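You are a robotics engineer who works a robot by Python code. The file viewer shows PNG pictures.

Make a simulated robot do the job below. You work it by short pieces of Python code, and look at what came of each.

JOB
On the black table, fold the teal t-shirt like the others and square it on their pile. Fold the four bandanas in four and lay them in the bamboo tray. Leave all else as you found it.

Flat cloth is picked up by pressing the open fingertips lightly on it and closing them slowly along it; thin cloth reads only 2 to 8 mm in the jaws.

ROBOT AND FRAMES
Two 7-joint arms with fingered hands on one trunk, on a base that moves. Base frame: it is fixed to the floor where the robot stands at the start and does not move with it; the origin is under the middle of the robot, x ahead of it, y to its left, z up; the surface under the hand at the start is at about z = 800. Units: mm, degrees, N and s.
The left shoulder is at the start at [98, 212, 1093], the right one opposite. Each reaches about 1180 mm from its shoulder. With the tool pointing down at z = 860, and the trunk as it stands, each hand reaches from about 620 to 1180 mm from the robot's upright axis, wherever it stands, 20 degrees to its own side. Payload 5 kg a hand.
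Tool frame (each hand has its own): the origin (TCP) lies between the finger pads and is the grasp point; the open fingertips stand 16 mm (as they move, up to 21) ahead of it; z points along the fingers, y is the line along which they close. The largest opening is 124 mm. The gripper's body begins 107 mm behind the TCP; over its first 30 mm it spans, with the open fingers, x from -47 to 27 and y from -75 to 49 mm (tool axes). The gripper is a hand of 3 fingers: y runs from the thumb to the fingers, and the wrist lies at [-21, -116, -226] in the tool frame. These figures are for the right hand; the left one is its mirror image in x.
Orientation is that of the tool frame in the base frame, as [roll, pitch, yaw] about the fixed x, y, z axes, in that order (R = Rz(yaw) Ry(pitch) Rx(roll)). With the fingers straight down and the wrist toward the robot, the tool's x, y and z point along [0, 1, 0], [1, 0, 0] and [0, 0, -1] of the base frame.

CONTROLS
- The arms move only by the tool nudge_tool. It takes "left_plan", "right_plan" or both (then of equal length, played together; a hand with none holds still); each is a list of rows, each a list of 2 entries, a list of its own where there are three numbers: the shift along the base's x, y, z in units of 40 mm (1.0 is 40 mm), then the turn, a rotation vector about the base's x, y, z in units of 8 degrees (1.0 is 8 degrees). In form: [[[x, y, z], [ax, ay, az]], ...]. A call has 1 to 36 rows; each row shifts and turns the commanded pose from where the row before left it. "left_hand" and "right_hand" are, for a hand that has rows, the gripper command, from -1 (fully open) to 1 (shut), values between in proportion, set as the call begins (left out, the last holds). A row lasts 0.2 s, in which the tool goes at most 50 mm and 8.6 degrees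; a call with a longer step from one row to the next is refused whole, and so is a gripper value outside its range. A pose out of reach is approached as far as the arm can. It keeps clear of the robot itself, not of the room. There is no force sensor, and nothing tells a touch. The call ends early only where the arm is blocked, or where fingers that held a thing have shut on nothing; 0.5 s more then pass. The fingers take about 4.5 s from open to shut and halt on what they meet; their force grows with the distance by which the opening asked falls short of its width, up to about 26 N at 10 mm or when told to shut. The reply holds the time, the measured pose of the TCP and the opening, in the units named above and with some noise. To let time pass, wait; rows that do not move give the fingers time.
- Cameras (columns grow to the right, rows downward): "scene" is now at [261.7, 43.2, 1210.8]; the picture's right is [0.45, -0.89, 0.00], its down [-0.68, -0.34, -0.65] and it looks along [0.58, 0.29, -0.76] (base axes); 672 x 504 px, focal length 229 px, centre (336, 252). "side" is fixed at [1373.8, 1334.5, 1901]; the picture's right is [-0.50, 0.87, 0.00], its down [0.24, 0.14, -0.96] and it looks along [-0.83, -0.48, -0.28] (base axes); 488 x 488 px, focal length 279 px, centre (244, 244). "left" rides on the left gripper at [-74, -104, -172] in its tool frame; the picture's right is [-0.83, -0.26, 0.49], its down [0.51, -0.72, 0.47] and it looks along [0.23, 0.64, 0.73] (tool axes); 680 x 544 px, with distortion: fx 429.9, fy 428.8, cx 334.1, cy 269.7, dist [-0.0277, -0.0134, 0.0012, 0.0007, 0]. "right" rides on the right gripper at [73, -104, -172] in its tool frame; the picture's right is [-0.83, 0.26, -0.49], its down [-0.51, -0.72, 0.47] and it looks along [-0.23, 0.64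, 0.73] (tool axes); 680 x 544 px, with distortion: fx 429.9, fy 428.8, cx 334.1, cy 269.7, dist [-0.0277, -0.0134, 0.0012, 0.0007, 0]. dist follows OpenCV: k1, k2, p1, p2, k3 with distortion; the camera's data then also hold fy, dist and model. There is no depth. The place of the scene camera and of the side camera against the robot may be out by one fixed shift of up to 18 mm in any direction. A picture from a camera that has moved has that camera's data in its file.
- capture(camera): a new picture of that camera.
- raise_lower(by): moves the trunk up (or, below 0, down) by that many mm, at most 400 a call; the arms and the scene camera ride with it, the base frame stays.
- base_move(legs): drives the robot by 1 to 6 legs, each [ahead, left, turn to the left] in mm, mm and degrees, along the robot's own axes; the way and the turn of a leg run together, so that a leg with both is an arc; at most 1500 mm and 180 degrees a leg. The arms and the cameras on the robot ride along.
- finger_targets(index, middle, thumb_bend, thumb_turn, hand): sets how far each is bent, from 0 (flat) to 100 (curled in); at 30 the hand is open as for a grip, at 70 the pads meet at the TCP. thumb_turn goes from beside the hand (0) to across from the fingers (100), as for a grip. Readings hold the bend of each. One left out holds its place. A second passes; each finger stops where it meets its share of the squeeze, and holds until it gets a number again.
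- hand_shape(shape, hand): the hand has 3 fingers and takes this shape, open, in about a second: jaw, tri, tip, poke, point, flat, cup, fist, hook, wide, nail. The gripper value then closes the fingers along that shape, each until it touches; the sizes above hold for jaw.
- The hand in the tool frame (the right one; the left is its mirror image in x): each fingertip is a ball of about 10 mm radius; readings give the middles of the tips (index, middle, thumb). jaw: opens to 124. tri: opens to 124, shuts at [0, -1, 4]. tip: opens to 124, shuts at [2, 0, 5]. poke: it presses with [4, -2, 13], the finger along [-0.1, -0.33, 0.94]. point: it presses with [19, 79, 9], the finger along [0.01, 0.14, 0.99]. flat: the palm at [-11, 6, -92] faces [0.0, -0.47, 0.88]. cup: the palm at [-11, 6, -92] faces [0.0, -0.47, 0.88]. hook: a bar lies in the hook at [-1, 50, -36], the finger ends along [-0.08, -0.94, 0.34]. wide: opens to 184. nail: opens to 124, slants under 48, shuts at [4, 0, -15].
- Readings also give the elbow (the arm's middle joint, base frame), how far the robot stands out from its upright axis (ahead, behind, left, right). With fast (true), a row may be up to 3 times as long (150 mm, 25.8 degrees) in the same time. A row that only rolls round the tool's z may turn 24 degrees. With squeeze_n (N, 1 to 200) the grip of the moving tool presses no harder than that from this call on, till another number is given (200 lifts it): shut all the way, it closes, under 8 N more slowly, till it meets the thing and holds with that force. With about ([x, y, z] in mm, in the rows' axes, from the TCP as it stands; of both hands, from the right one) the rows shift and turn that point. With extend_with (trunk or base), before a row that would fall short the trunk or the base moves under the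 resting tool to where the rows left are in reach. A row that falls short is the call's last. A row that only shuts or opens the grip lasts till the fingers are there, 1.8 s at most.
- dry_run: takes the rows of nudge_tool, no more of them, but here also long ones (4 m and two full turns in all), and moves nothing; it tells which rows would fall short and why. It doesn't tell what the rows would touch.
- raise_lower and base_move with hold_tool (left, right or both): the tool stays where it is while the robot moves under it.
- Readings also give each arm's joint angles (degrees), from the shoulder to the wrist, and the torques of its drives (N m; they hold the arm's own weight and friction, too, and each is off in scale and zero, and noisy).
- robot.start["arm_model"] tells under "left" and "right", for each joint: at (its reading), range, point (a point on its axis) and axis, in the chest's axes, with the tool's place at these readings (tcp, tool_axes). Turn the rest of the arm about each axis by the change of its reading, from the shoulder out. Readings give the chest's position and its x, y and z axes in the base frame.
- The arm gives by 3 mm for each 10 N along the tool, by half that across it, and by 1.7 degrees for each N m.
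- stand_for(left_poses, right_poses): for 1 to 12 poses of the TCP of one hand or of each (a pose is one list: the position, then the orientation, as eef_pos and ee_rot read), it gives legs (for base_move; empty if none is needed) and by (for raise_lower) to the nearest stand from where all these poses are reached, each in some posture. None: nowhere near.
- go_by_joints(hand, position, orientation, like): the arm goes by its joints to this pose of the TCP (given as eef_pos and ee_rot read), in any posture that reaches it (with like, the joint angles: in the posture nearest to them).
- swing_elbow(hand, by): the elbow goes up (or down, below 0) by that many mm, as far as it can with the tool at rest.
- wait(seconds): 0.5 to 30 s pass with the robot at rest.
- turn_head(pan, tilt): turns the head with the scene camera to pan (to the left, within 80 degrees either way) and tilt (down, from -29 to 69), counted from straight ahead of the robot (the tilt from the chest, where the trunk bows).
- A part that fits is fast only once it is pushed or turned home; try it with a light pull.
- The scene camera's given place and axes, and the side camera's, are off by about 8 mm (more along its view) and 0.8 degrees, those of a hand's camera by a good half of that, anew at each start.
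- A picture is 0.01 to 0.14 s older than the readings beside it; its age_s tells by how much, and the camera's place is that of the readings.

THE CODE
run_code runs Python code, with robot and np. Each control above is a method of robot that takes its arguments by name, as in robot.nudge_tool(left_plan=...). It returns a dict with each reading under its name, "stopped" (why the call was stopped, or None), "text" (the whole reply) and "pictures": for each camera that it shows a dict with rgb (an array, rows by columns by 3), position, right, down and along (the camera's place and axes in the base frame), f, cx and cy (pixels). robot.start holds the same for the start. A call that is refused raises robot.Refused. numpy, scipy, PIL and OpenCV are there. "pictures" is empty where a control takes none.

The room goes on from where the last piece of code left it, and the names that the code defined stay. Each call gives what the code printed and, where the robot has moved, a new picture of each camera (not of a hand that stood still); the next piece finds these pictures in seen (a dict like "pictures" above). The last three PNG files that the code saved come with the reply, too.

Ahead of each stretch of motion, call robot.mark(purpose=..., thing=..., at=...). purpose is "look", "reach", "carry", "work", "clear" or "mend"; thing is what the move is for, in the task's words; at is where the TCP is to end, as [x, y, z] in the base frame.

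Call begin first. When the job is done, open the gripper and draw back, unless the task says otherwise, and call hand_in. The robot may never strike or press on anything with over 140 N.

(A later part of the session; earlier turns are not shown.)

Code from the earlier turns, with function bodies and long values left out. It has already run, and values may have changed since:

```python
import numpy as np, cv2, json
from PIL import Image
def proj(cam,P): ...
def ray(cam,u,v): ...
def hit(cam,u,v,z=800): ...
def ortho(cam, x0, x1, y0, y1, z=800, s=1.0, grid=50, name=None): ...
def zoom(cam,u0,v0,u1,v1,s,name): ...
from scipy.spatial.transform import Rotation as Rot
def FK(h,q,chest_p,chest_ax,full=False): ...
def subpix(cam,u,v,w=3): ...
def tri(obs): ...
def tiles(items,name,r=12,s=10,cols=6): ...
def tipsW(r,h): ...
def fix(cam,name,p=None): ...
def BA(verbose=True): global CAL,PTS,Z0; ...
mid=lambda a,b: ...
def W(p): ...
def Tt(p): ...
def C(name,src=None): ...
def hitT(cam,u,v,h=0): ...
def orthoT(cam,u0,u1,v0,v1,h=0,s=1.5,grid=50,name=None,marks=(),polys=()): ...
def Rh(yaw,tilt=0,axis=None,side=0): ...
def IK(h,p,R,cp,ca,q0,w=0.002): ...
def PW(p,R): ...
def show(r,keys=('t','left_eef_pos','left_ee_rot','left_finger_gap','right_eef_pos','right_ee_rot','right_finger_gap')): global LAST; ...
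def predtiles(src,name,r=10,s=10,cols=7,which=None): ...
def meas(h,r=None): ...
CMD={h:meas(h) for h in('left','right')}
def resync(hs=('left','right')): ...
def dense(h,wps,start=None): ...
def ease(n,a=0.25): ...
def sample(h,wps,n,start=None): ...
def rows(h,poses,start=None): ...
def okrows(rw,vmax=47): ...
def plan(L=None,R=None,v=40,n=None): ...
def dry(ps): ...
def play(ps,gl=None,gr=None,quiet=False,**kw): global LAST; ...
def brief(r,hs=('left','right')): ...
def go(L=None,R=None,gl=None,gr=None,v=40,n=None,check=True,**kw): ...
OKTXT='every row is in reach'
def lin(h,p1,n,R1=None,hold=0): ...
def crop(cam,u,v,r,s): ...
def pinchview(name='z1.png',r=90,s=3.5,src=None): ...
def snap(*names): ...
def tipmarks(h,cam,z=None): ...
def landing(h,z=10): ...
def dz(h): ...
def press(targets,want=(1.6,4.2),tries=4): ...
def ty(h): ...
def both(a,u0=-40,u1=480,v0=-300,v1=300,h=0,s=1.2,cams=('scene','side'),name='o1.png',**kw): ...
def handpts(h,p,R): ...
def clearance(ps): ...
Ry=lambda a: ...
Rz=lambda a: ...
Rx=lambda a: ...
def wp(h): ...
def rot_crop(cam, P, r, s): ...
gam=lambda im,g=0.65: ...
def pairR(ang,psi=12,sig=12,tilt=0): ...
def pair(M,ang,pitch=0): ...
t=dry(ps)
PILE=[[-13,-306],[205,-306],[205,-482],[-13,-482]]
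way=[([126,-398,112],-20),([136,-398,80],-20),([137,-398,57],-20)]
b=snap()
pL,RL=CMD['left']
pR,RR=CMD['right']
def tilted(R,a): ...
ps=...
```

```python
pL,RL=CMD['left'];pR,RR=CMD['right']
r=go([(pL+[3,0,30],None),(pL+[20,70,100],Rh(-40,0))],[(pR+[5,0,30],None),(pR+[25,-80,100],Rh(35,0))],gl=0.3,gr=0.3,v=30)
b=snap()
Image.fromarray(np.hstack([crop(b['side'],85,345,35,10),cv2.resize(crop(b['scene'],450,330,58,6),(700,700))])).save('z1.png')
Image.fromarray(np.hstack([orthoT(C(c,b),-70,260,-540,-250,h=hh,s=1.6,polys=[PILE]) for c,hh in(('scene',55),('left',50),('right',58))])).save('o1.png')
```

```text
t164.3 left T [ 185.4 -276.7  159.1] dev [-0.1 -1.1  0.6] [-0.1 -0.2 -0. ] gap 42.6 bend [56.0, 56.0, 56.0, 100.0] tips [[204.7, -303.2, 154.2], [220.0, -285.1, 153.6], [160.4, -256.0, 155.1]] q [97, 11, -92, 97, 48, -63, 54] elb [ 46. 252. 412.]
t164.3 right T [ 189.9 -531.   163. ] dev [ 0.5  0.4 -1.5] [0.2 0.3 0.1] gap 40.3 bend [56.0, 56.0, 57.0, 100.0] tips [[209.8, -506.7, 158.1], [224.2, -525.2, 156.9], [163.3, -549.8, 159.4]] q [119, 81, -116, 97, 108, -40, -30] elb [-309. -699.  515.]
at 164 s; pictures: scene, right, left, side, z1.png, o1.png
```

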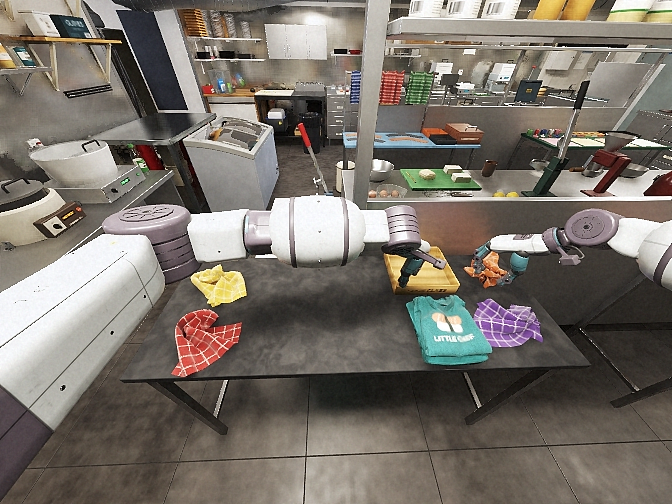

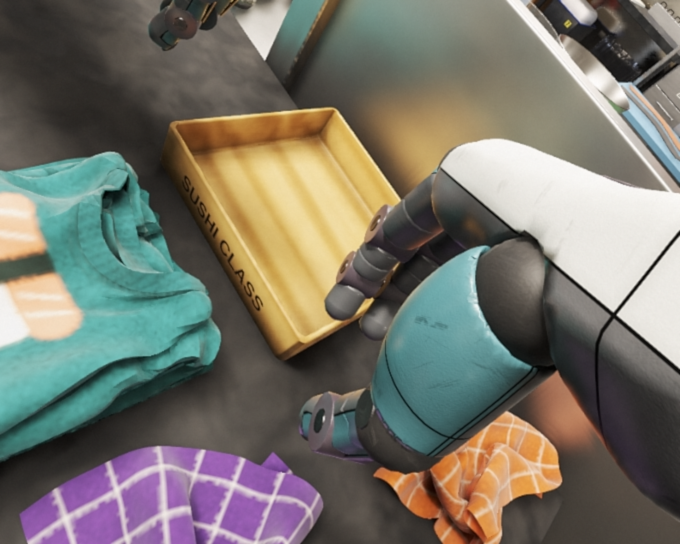

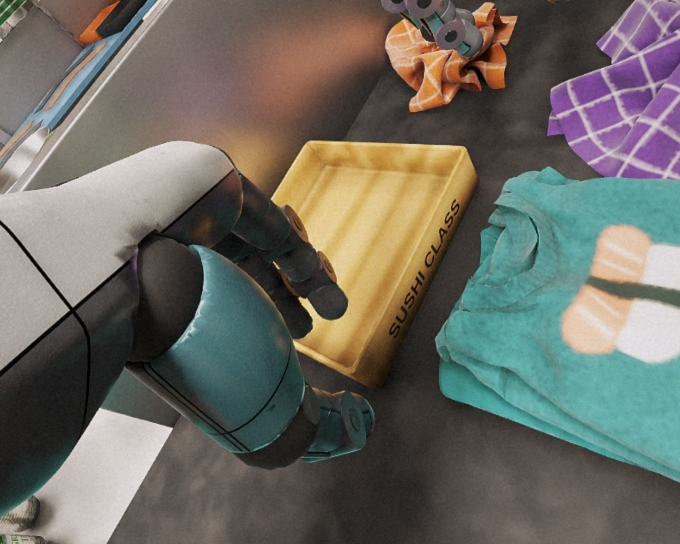

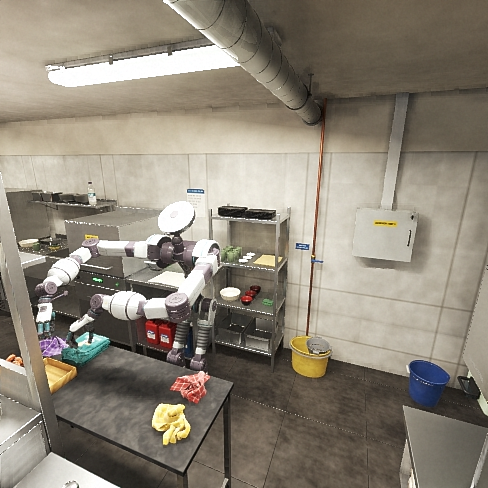

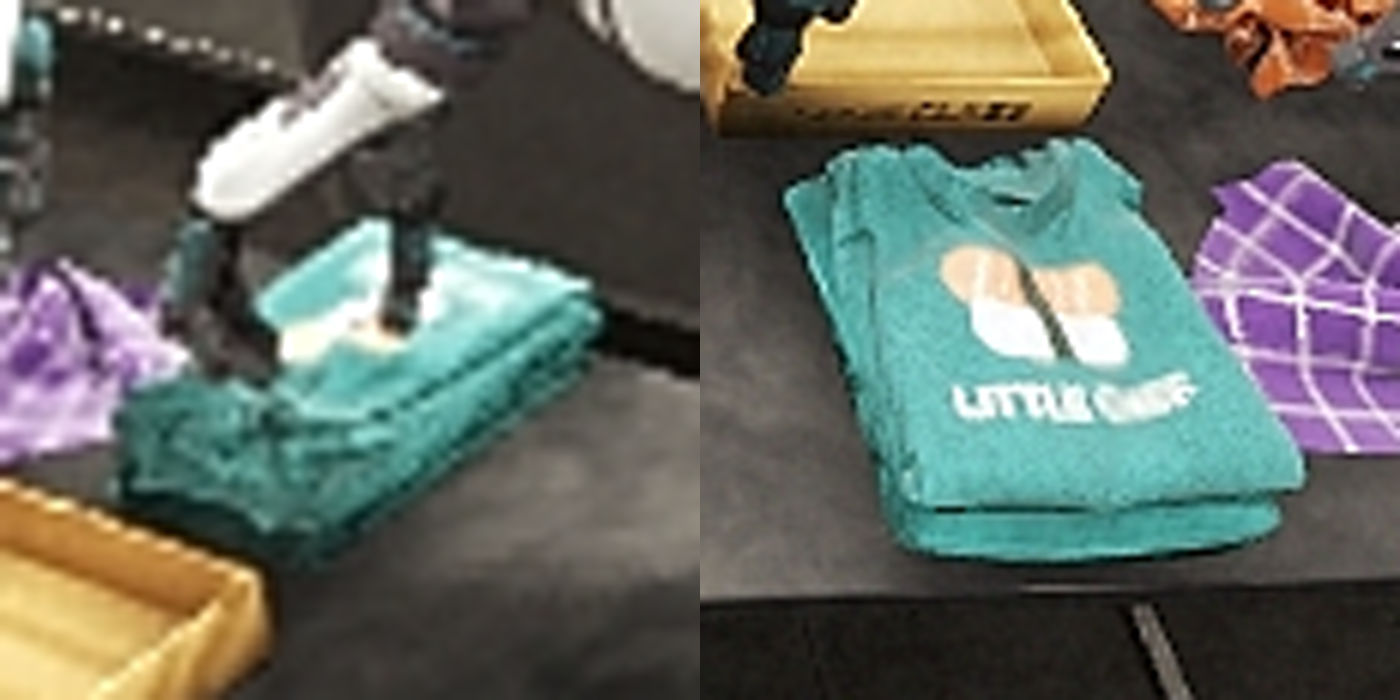

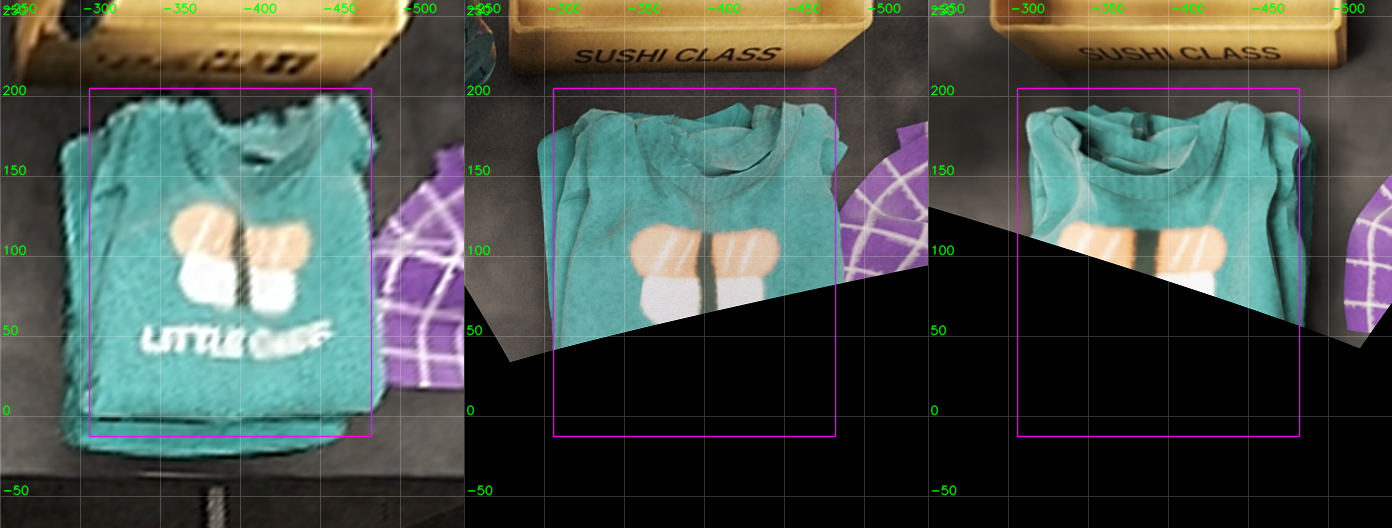

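```python
Image.fromarray(np.hstack([crop(b['right'],130,290,150,2.5),crop(b['left'],540,290,150,2.5)])).save('z1.png')
L_,R_,S_=C('left',b),C('right',b),C('scene',b)
for lab,(l,r_) in {'print centre':((625,288),(22,268)),'front neckline':((535,250),(131,272)),'R neck pt':((500,197),(196,283)),'Lneck':((470,290),(128,175))}.items():
    X,e=tri([(L_,*l),(R_,*r_)]);print(lab,Tt(X).round(1),e)
```

```text
print centre [  94.4 -392.8   69.4] [np.float64(4.4), np.float64(4.4)]
front neckline [ 152.4 -411.3   58.9] [np.float64(3.3), np.float64(3.3)]
R neck pt [ 182.9 -439.5   74.8] [np.float64(1.5), np.float64(1.5)]
Lneck [ 169.2 -358.4   89.7] [np.float64(3.6), np.float64(3.6)]
at 164 s; pictures: z1.png
```

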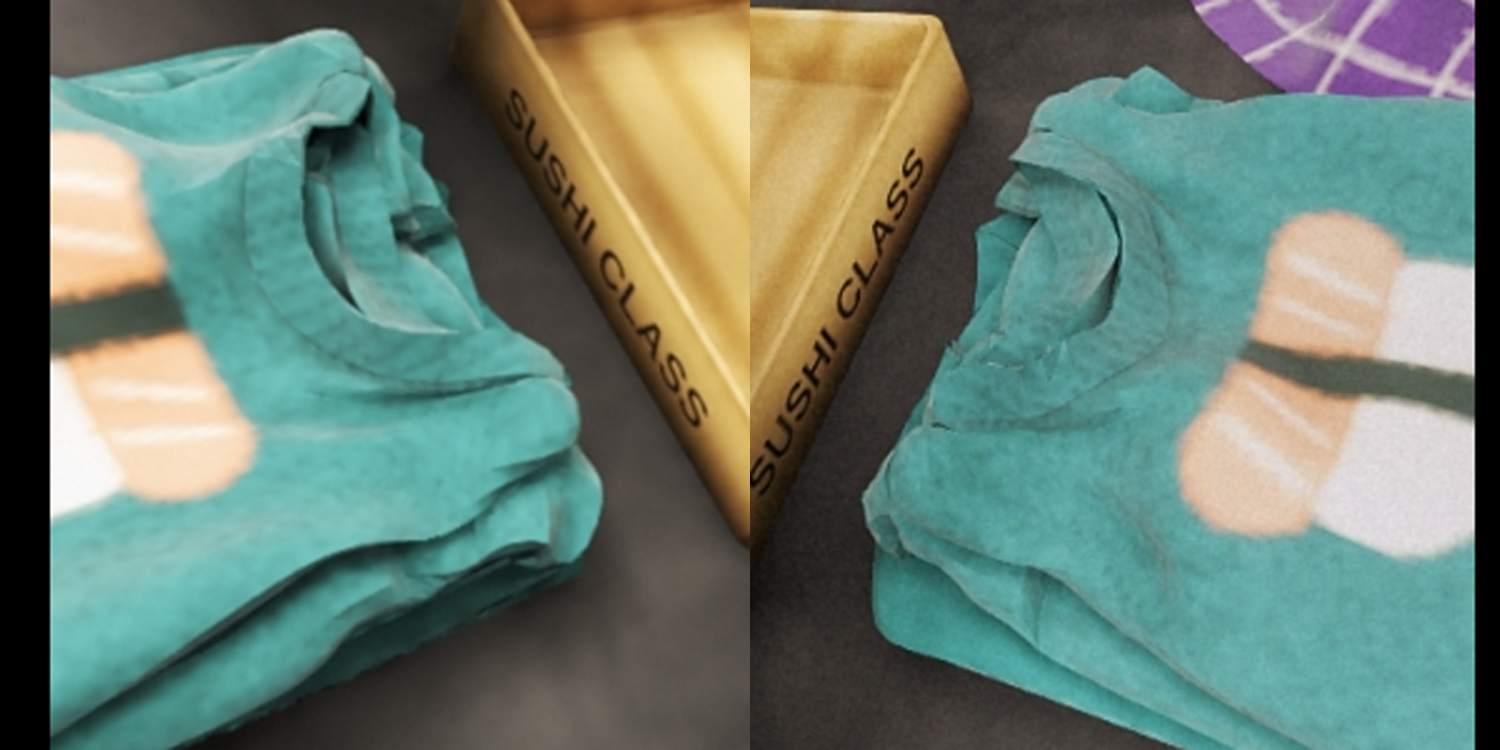

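```python
robot.mark(purpose='work',thing='teal t-shirt, smooth it on the pile',at=list(W([157,-338,58])))
RL,RR=pairR(0,psi=14,sig=5,tilt=-7)
pL=np.array([153,-339,0.]);pR=np.array([160,-452,0.])
ps=plan([(pL+[0,8,115],RL),(pL+[0,0,70],RL)],[(pR+[0,-8,120],RR),(pR+[0,0,76],RR)],v=25);print(clearance(ps))
r=play(ps,0.6,0.6,quiet=True)
r=press({'left':(pL+[0,0,58],RL),'right':(pR+[0,0,64],RR)},want=(1.2,3.5))
ps={'left':lin('left',CMD['left'][0]+[11,0,-2],4,R1=tilted(RL,-4),hold=1),'right':lin('right',CMD['right'][0]+[10,0,-2],4,R1=tilted(RR,-4),hold=1)}
r=play(ps,0.27,0.3)
b=snap('left','right')
```

```text
[140, 120, 99, 80, 46, 18, 2, -5, -7]
{'left': (np.float64(58.0), np.float64(3.3)), 'right': (np.float64(64.0), np.float64(1.7))}
t167.5 left T [ 152.1 -340.    61.3] dev [-0.9 -1.   3.3] [-0.1 -0.2 -0.2] gap 24.9 bend [62.0, 63.0, 62.0, 100.0] tips [[169.6, -353.2, 55.3], [176.4, -331.0, 52.9], [128.7, -334.9, 60.1]] q [89, 0, -93, 87, 41, -74, 81] elb [ 27. 158. 341.]
t167.5 right T [ 159.6 -450.9   65.7] dev [-0.4  1.1  1.7] [ 0.4 -0.2  0. ] gap 25.3 bend [63.0, 63.0, 62.0, 100.0] tips [[177.2, -437.2, 59.5], [183.9, -459.9, 58.0], [137.6, -456.2, 65.1]] q [114, 76, -123, 105, 75, -33, 25] elb [-267. -687.  506.]
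t169.0 left T [ 163.8 -341.4   59.8] dev [-0.2 -2.4  3.8] [ 0.  -0.2 -0.1] gap 38.5 bend [58.0, 58.0, 62.0, 100.0] tips [[189.2, -356.7, 51.3], [194.8, -335.2, 50.0], [144.7, -337.3, 61.7]] q [89, -1, -92, 83, 46, -74, 76] elb [ 27. 150. 342.]
t169.0 right T [ 170.7 -450.7   62.9] dev [0.7 1.3 0.9] [ 0.6 -0.3  0. ] gap 34.6 bend [64.0, 60.0, 62.0, 100.0] tips [[189.8, -437.3, 56.9], [197.6, -459.1, 53.5], [156.9, -452.6, 65.2]] q [114, 73, -122, 102, 80, -36, 21] elb [-245. -678.  508.]
at 170 s; pictures: scene, right, left, side
```

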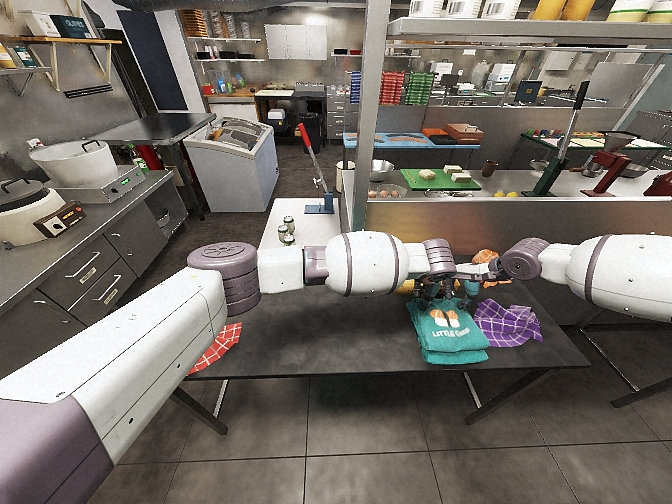

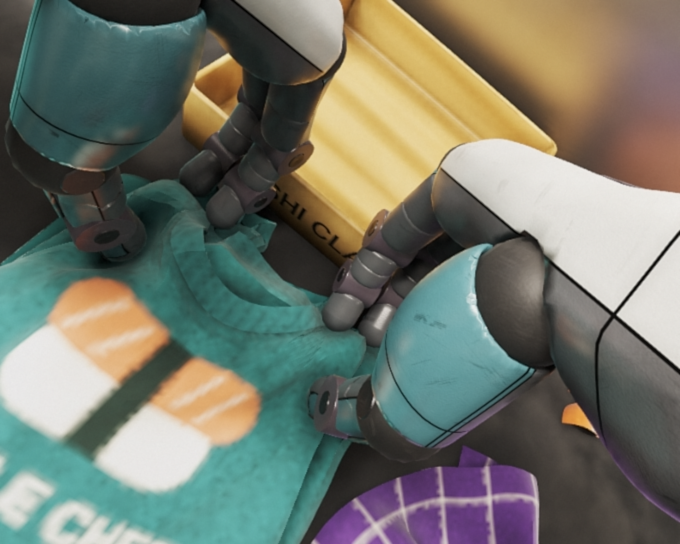

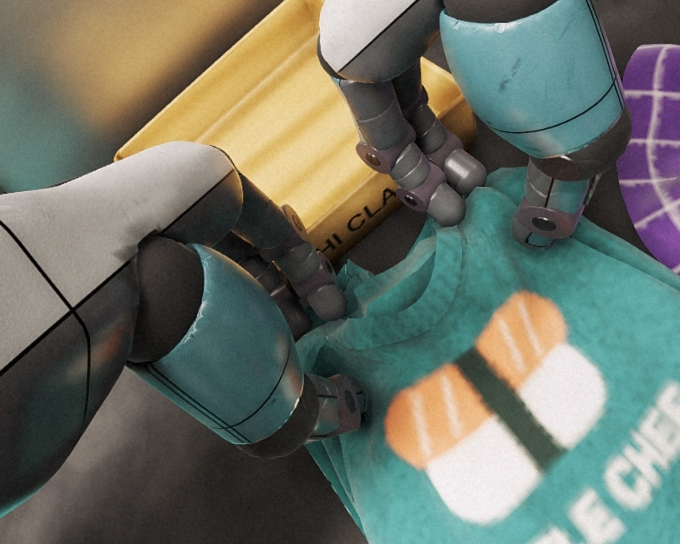

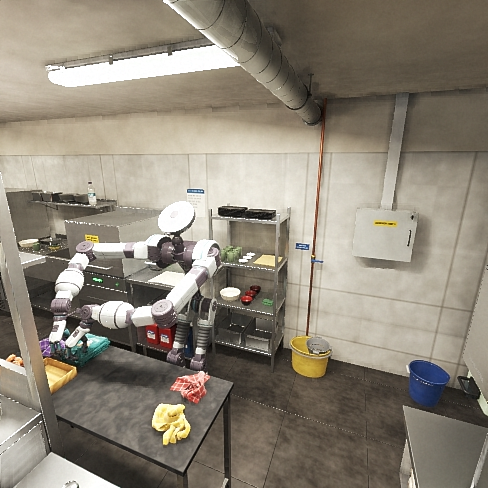

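```python
b=snap()
Image.fromarray(np.hstack([crop(b['side'],85,345,35,10),cv2.resize(crop(b['scene'],450,330,58,6),(700,700))])).save('z1.png')
Image.fromarray(np.hstack([orthoT(C(c,b),-70,260,-540,-250,h=hh,s=1.6,polys=[PILE]) for c,hh in(('scene',55),('left',50),('right',58))])).save('o1.png')
brief(robot.capture(camera='side'))
```

```text
Traceback (most recent call last):
  File "code74", line 5, in <module>
    brief(robot.capture(camera='side'))
    ~~~~~^^^^^^^^^^^^^^^^^^^^^^^^^^^^^^
  File "code11", line 65, in brief
    p,R=meas(h,r);e=np.degrees(Rot.from_matrix(R@CMD[h][1].T).as_rotvec())
        ~~~~^^^^^
  File "code11", line 12, in meas
    return Tt(r[h+'_eef_pos']),RT.T@Rot.from_euler('xyz',r[h+'_ee_rot'],degrees=True).as_matrix()
              ~^^^^^^^^^^^^^^
KeyError: 'left_eef_pos'
at 170 s; pictures: z1.png, o1.png
```

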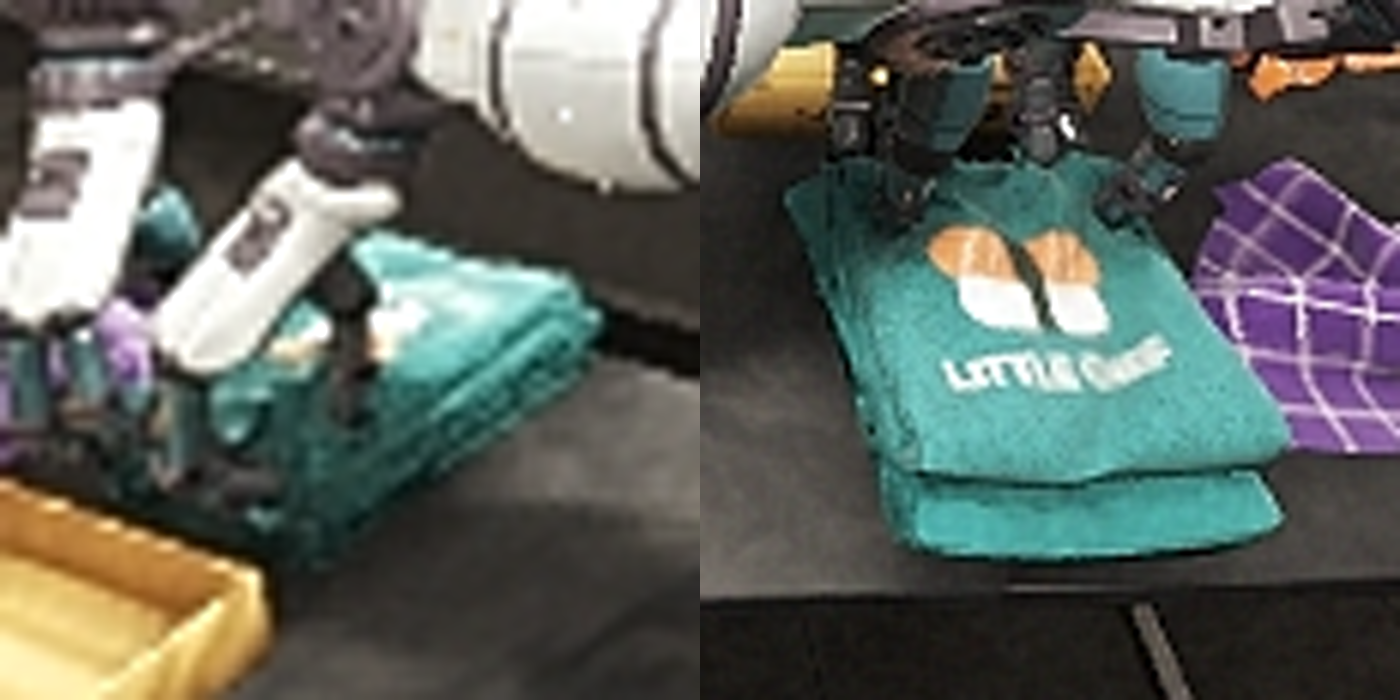

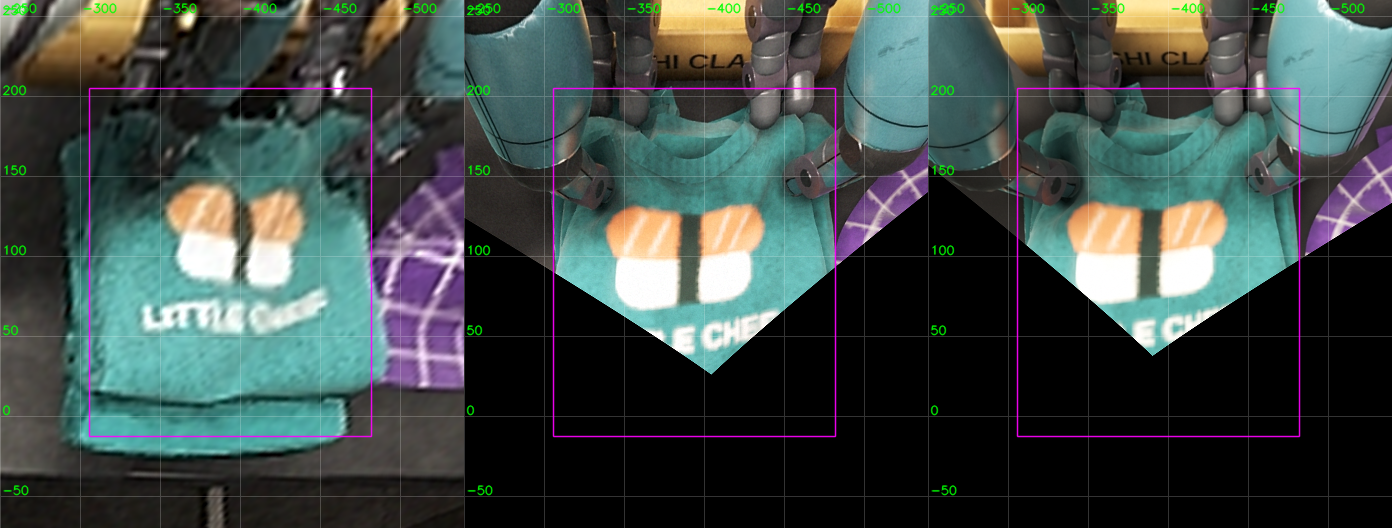

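```python
pL,RL=CMD['left'];pR,RR=CMD['right']
ps={'left':lin('left',pL+[0,1,2.2],2),'right':lin('right',pR+[0,-1,0],2)}
for h in ps:
    p,R=ps[h][-1];ps[h]+=[(p+np.array([-9,1.5 if h=='left' else -1.5,0])*(i+1)/4,R) for i in range(4)]+[(p+[-9,1.5 if h=='left' else -1.5,0],R)]*2
r=play(ps,0.08,0.08)
b=snap()
Image.fromarray(np.hstack([orthoT(C(c,b),-70,260,-540,-250,h=hh,s=1.6,polys=[PILE]) for c,hh in(('scene',55),('left',50),('right',58))])).save('o1.png')
```

```text
t172.0 left T [ 154.  -338.2   61.8] dev [-1.  -1.7  3.6] [ 0.  -0.5 -0.2] gap 51.7 bend [53.0, 52.0, 56.0, 100.0] tips [[184.3, -354.4, 51.1], [192.8, -332.1, 49.6], [124.5, -330.4, 64.7]] q [89, 0, -92, 84, 45, -74, 77] elb [ 28. 154. 344.]
t172.0 right T [ 161.  -453.9   67.4] dev [0.  0.6 5.4] [ 0.7 -1.2 -0. ] gap 57.0 bend [51.0, 52.0, 51.0, 100.0] tips [[194.4, -436.6, 57.0], [199.6, -458.6, 54.8], [122.1, -463.5, 71.0]] q [114, 74, -122, 104, 79, -36, 22] elb [-258. -683.  508.]
at 172 s; pictures: scene, right, left, side, o1.png
```

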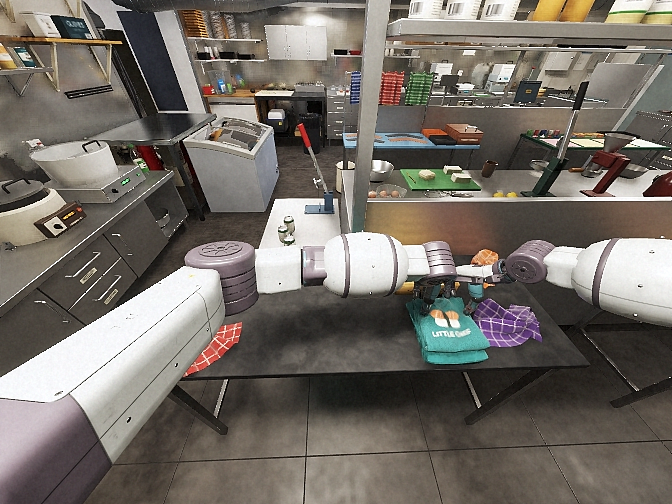

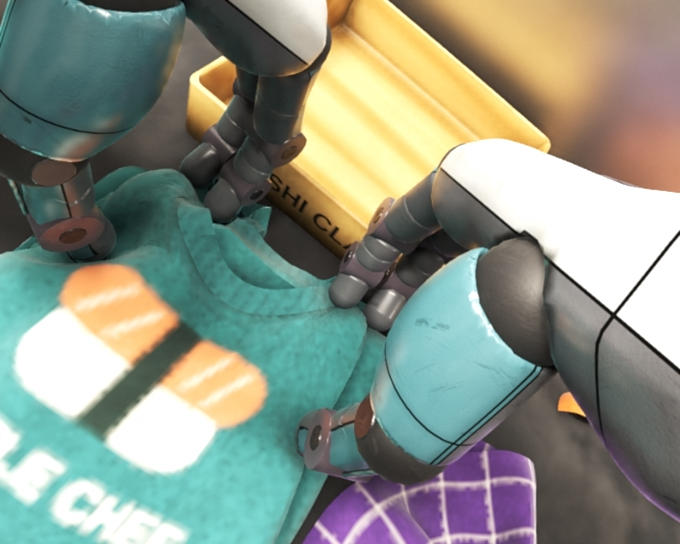

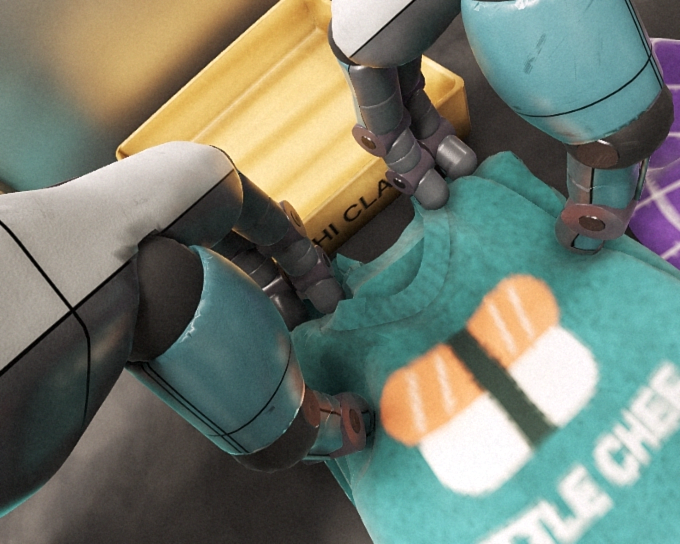

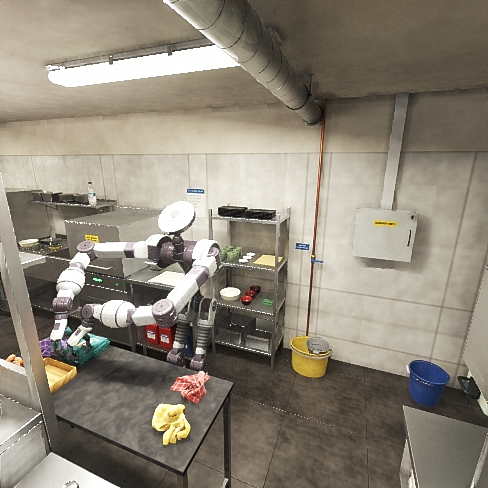

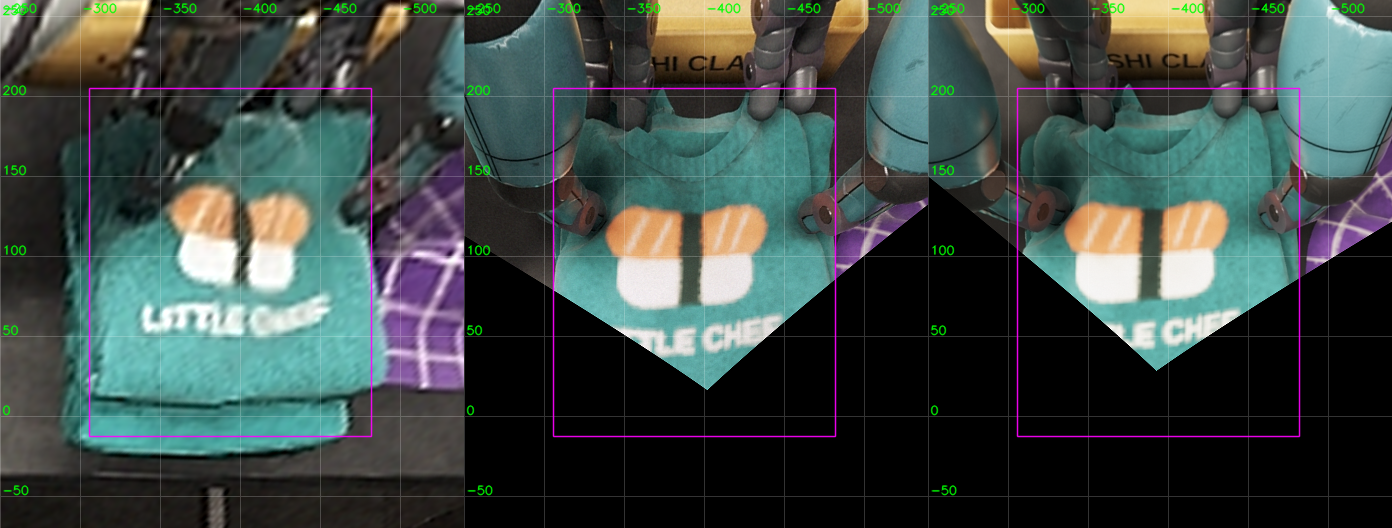

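```python
RL,RR=pairR(0,psi=17,sig=6,tilt=8)
ps=plan([([156,-340,66],RL)],[([160,-451,72],RR)],n=4);cl=clearance(ps);print(cl)
r=play(ps,quiet=True)
r=press({'left':([156,-340,64],RL),'right':([160,-451,70],RR)},want=(1.0,3.5))
r=play({h:lin(h,CMD[h][0]+[-14,0,0],5) for h in('left','right')})
b=snap()
Image.fromarray(np.hstack([orthoT(C(c,b),-70,260,-540,-250,h=hh,s=1.6,polys=[PILE]) for c,hh in(('scene',55),('left',50),('right',58))])).save('o1.png')
```

```text
[1, 13, 26, 34]
{'left': (np.float64(64.0), np.float64(1.2)), 'right': (np.float64(70.0), np.float64(-0.3))}
{'left': (np.float64(64.0), np.float64(1.4)), 'right': (np.float64(67.2), np.float64(0.8))}
{'left': (np.float64(64.0), np.float64(1.2)), 'right': (np.float64(65.2), np.float64(2.3))}
t175.6 left T [ 154.6 -340.5   65.2] dev [-1.4 -0.5  1.2] [-0.   0.2 -0.2] gap 49.7 bend [54.0, 54.0, 54.0, 100.0] tips [[185.6, -358.7, 65.7], [193.3, -336.0, 64.2], [124.2, -331.0, 57.6]] q [88, 3, -97, 94, 23, -71, 88] elb [ 25. 184. 332.]
t175.6 right T [ 159.7 -450.5   67.5] dev [-0.3  0.5  2.3] [0.2 0.4 0.1] gap 56.4 bend [52.0, 52.0, 51.0, 100.0] tips [[193.6, -430.4, 68.3], [201.6, -453.0, 65.8], [123.3, -461.6, 60.0]] q [109, 81, -120, 108, 64, -16, 28] elb [-312. -699.  493.]
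t177.3 left T [ 140.8 -341.    64.9] dev [-1.2 -1.   0.9] [-0.   0.2 -0.2] gap 49.6 bend [54.0, 54.0, 55.0, 100.0] tips [[171.7, -359.2, 65.4], [179.4, -336.5, 63.9], [110.3, -331.5, 57.3]] q [87, 3, -97, 96, 22, -73, 89] elb [ 23. 183. 327.]
t177.3 right T [ 146.8 -449.5   67.3] dev [0.8 1.5 2.1] [0.2 0.4 0.1] gap 56.8 bend [52.0, 52.0, 52.0, 100.0] tips [[180.7, -429.4, 68.1], [188.7, -451.9, 65.6], [110.5, -460.5, 59.8]] q [108, 83, -120, 110, 62, -17, 29] elb [-325. -701.  492.]
at 177 s; pictures: scene, right, left, side, o1.png
```

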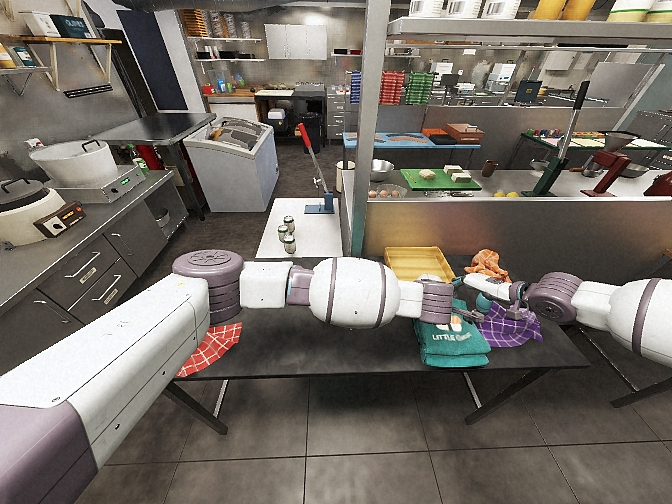

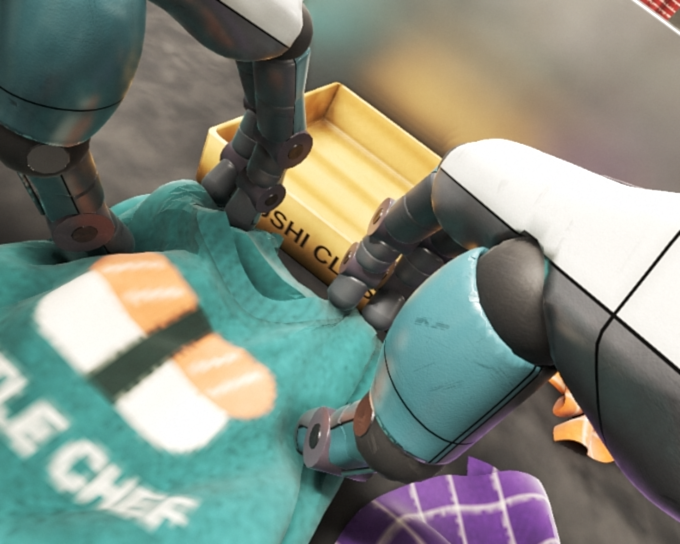

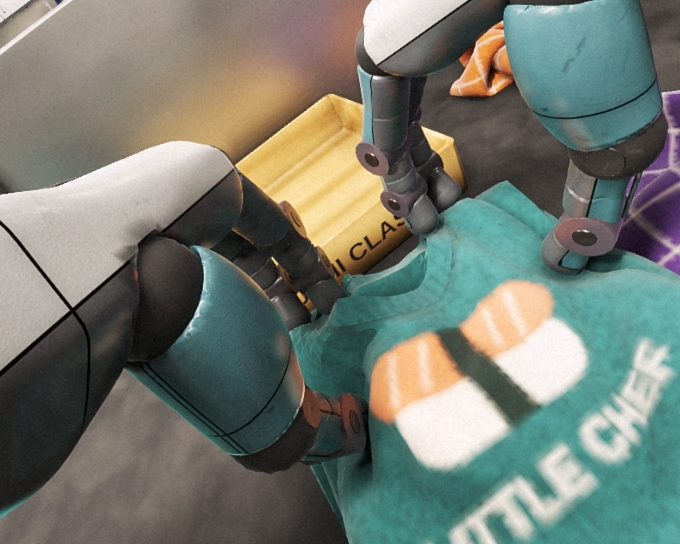

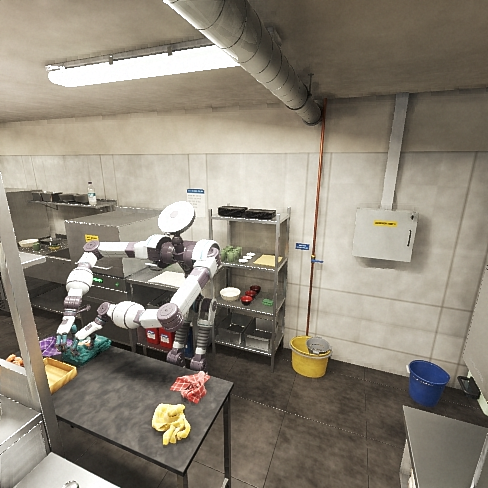

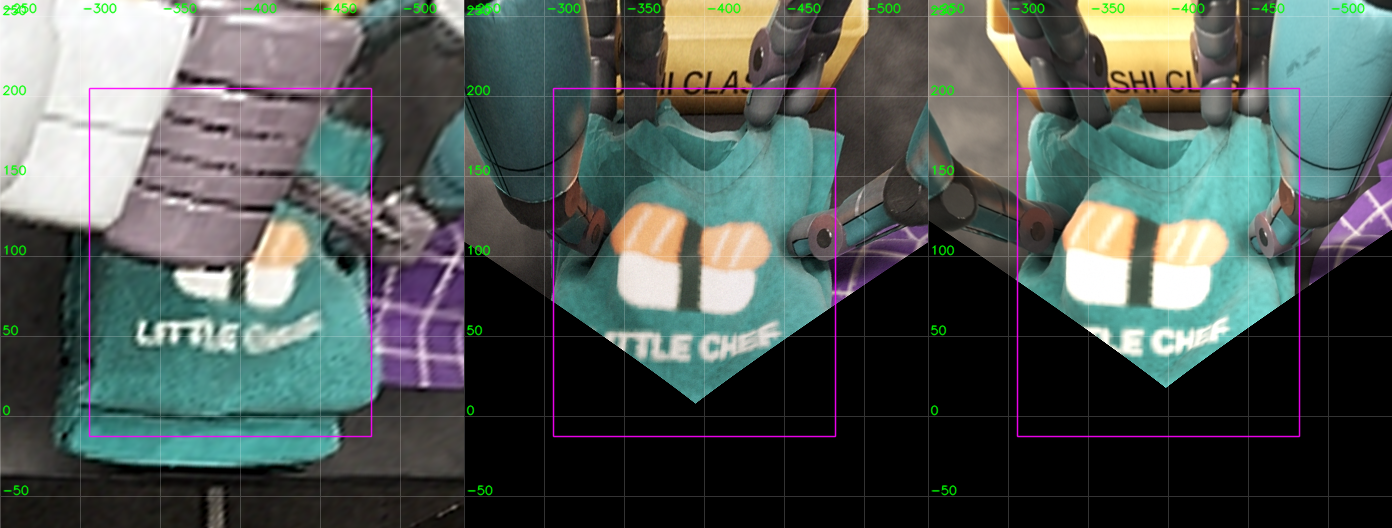

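```python
robot.mark(purpose='clear',thing='teal t-shirt',at=list(W([150,-250,160])))
pL,RL=CMD['left'];pR,RR=CMD['right']
r=go([(pL+[0,0,30],None),([130,-250,165],Rh(-60,0))],[(pR+[0,0,30],None),([130,-550,170],Rh(55,0))],gl=0.5,gr=0.5,v=32)
b=snap()
Image.fromarray(np.hstack([crop(b['side'],85,345,35,10),cv2.resize(crop(b['scene'],450,330,58,6),(700,700))])).save('z1.png')
Image.fromarray(np.hstack([orthoT(C(c,b),-70,260,-540,-250,h=hh,s=1.6,polys=[PILE]) for c,hh in(('scene',45),('left',40),('right',48))])).save('o1.png')
```

```text
STOPPED stopped in row 5 (left hand): the held thing left the tool; the commanded pose is now the measured one
t: 178.9
left_eef_pos: [628.4, -123.6, 943.3]
left_ee_rot: [174.9, 2.3, 61.9]
left_finger_gap: 31.2
left_shape: jaw
left_bend: [60.0, 60.0, 60.0, 100.0]
left_fingertips: [[-8.6, 25.3, 4.6], [16.3, 24.9, 4.7], [0.7, -27.1, 2.8]]
left_joint angles: [96.7, 8.0, -96.1, 101.2, 38.1, -63.2, 69.5]
left_joint torques: [31.53, -3.01, 20.78, 3.71, -0.64, 0.38, -0.45]
left_elbow: [455.1, 402.2, 1205.0]
right_eef_pos: [654.5, -272.3, 943.3]
right_ee_rot: [174.8, -3.0, 132.9]
right_finger_gap: 30.0
right_shape: jaw
right_bend: [61.0, 60.0, 61.0, 100.0]
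right_fingertips: [[7.5, 23.8, 4.9], [-14.6, 25.7, 5.0
t178.9 left T [ 138.9 -321.4  142.3] dev [  8.9 -71.4 -22.7] [-5.4 -1.7 23.3] gap 31.2 bend [60.0, 60.0, 60.0, 100.0] tips [[154.2, -343.7, 140.3], [168.8, -323.5, 139.2], [117.8, -305.0, 137.1]] q [97, 8, -96, 101, 38, -63, 70] elb [ 47. 224. 404.]
t178.9 right T [ 142.4 -472.3  142.3] dev [ 12.4  77.7 -27.7] [  5.8  -1.6 -20.9] gap 30.0 bend [61.0, 60.0, 61.0, 100.0] tips [[158.0, -452.4, 140.0], [172.0, -469.6, 138.9], [122.2, -485.2, 135.8]] q [115, 86, -116, 108, 103, -31, -23] elb [-348. -706.  504.]
at 179 s; pictures: scene, right, left, side, z1.png, o1.png
```

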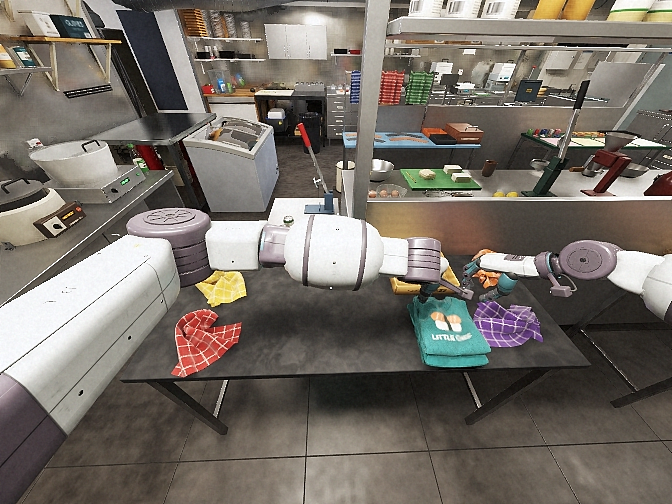

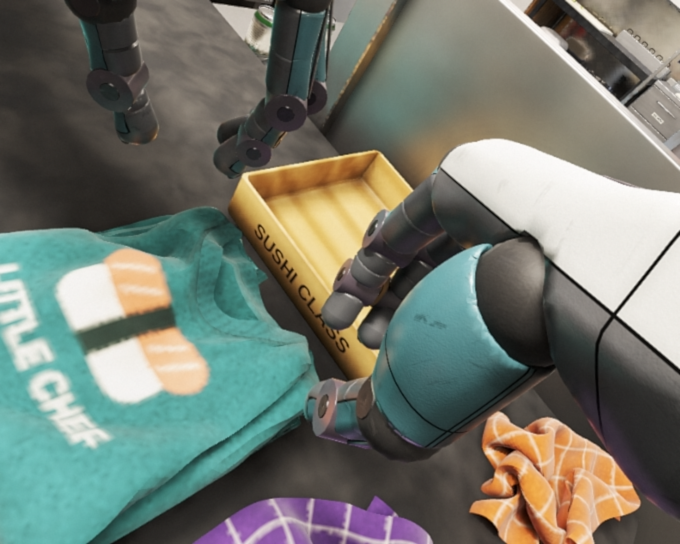

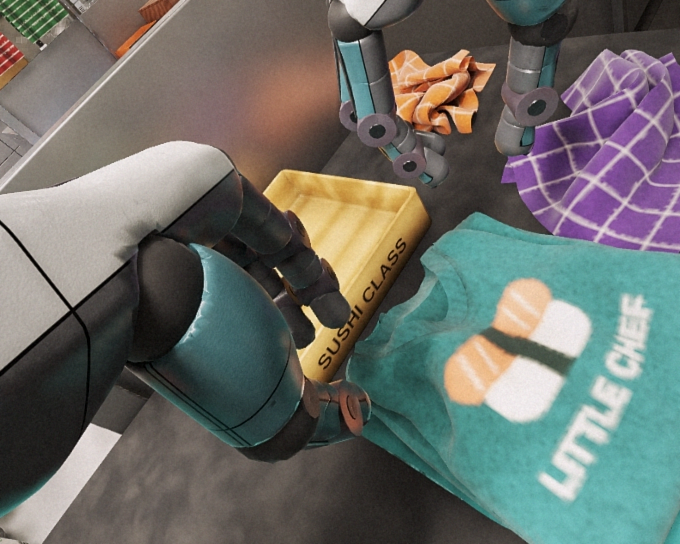

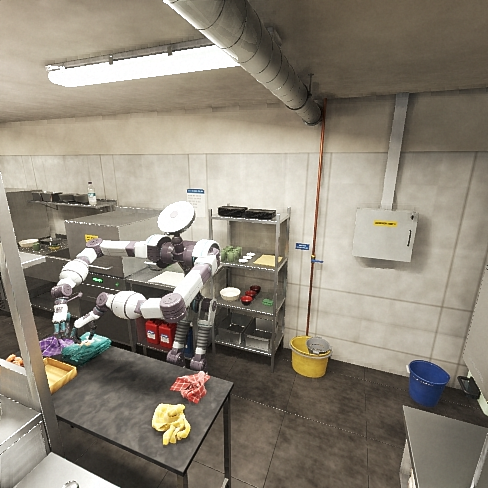

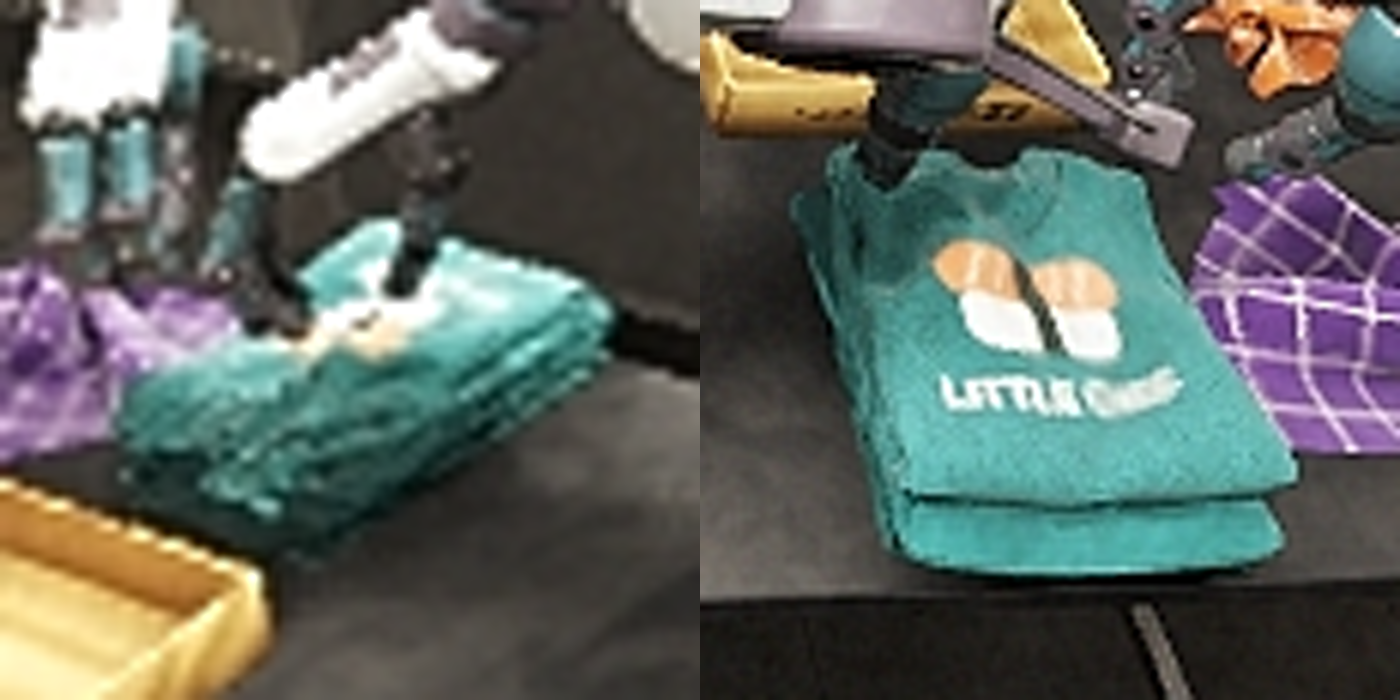

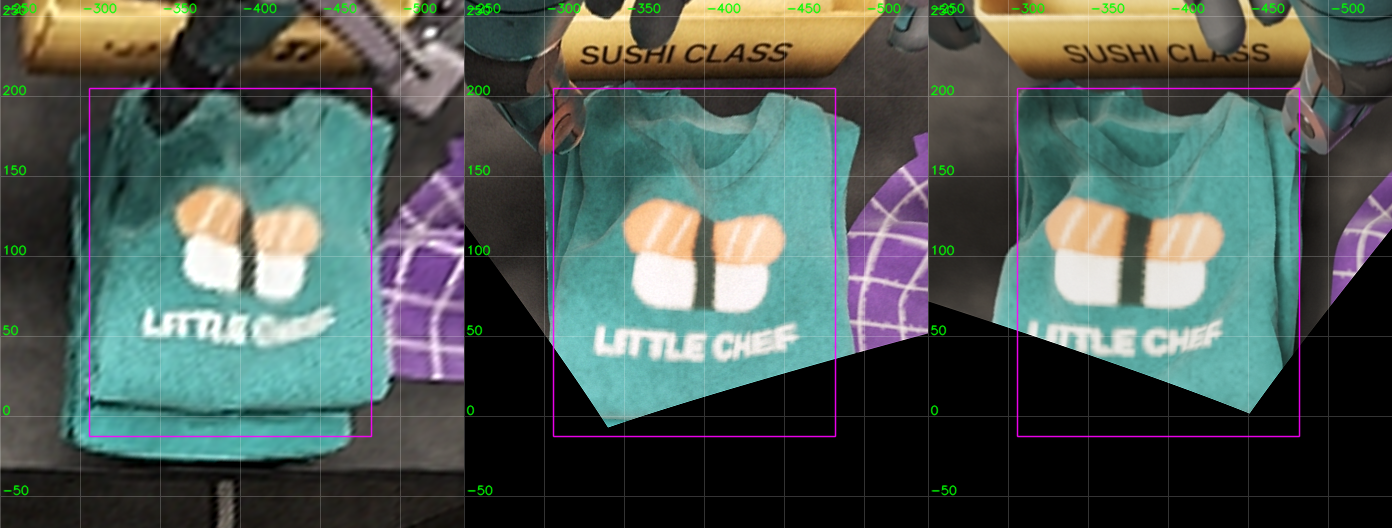

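```python
resync()
_play=play
def play(ps,gl=None,gr=None,quiet=False,**kw):
    r=_play(ps,gl,gr,quiet=quiet,**kw)
    if r['stopped']: resync()
    return r
L_,R_,S_=C('left',b),C('right',b),C('scene',b)
# height map by matching the two hand views
def match_h(cA,cB,u,v,hs,r=14,dA=(0,0,0),dB=(0,0,0)):
    g=np.arange(-r,r+1,1.0);U,V=np.meshgrid(u+g,v+g,indexing='ij');best=[]
    for h in hs:
        Pp=np.stack([U,V,np.full_like(U,h)],-1)
        ims=[]
        for c,d in((cA,dA),(cB,dB)):
            uv=proj(c,W(Pp+np.array(d))).astype(np.float32);im=cv2.remap(np.ascontiguousarray(c['rgb']),uv[...,0],uv[...,1],cv2.INTER_LINEAR).astype(float)[...,0];ims.append((im-im.mean())/(im.std()+1e-6))
        best.append((ims[0]*ims[1]).mean())
    i=int(np.argmax(best));return hs[i],round(best[i],2)
for u,v in[(45,-350),(45,-390),(45,-430),(75,-360),(75,-395),(75,-425),(120,-360),(120,-395),(120,-430)]:
    print(u,v,match_h(L_,R_,u,v,np.arange(45,100,1.0),dA=(-3,-2,-5),dB=(0,3,3)))
```

```text
45 -350 (np.float64(54.0), np.float64(0.59))
45 -390 (np.float64(66.0), np.float64(0.96))
45 -430 (np.float64(69.0), np.float64(0.92))
75 -360 (np.float64(72.0), np.float64(0.99))
75 -395 (np.float64(68.0), np.float64(0.94))
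75 -425 (np.float64(60.0), np.float64(0.99))
120 -360 (np.float64(71.0), np.float64(0.94))
120 -395 (np.float64(65.0), np.float64(0.82))
120 -430 (np.float64(60.0), np.float64(0.97))
at 179 s; pictures: none, as the robot has not moved
```

```python
robot.mark(purpose='work',thing='teal t-shirt, square it on the pile',at=list(W([48,-397,66])))
ps=plan([([70,-385,115],Rh(-80,0)),([60,-397,90],Rh(-88,0)),([60,-397,66],Rh(-88,0))],[([170,-600,175],Rh(60,0)),([235,-690,170],Rh(75,0))],n=14)
t=dry(ps);print(t[:60],min(clearance(ps)));assert t.startswith(OKTXT)
r=play(ps,0.15,0.5)
r=play({'left':lin('left',[47,-397,66],5)})
b=snap()
Image.fromarray(np.hstack([orthoT(C(c,b),-70,260,-540,-250,h=hh,s=1.6,polys=[PILE]) for c,hh in(('scene',45),('left',40),('right',48))])).save('o1.png')
```

```text
every row is in reach
left fingertips at the last pose, as n 55
t182.4 left T [  59.2 -396.8   67. ] dev [-0.8  0.2  1. ] [-0.1  0.2  0.2] gap 51.9 bend [53.0, 53.0, 53.0, 100.0] tips [[51.2, -433.2, 62.2], [75.6, -432.1, 61.8], [58.1, -360.3, 64.0]] q [98, -2, -104, 86, 77, -38, 4] elb [ 46. 147. 409.]
t182.4 right T [ 234.2 -689.7  170.6] dev [-0.8  0.3  0.6] [-0.1 -0.2 -0.2] gap 31.6 bend [60.0, 60.0, 60.0, 100.0] tips [[233.3, -663.6, 166.1], [255.1, -668.8, 165.7], [228.1, -714.8, 167.3]] q [108, 64, -108, 48, 140, -80, -100] elb [-176. -644.  497.]
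t184.0 left T [  45.9 -396.    66.5] dev [-1.1  1.   0.5] [-0.1  0.2  0.1] gap 52.8 bend [53.0, 53.0, 53.0, 100.0] tips [[39.0, -432.1, 61.7], [62.3, -431.3, 61.3], [45.3, -358.9, 63.4]] q [98, -2, -105, 88, 75, -38, 7] elb [ 47. 146. 412.]
at 185 s; pictures: scene, right, left, side, o1.png
```

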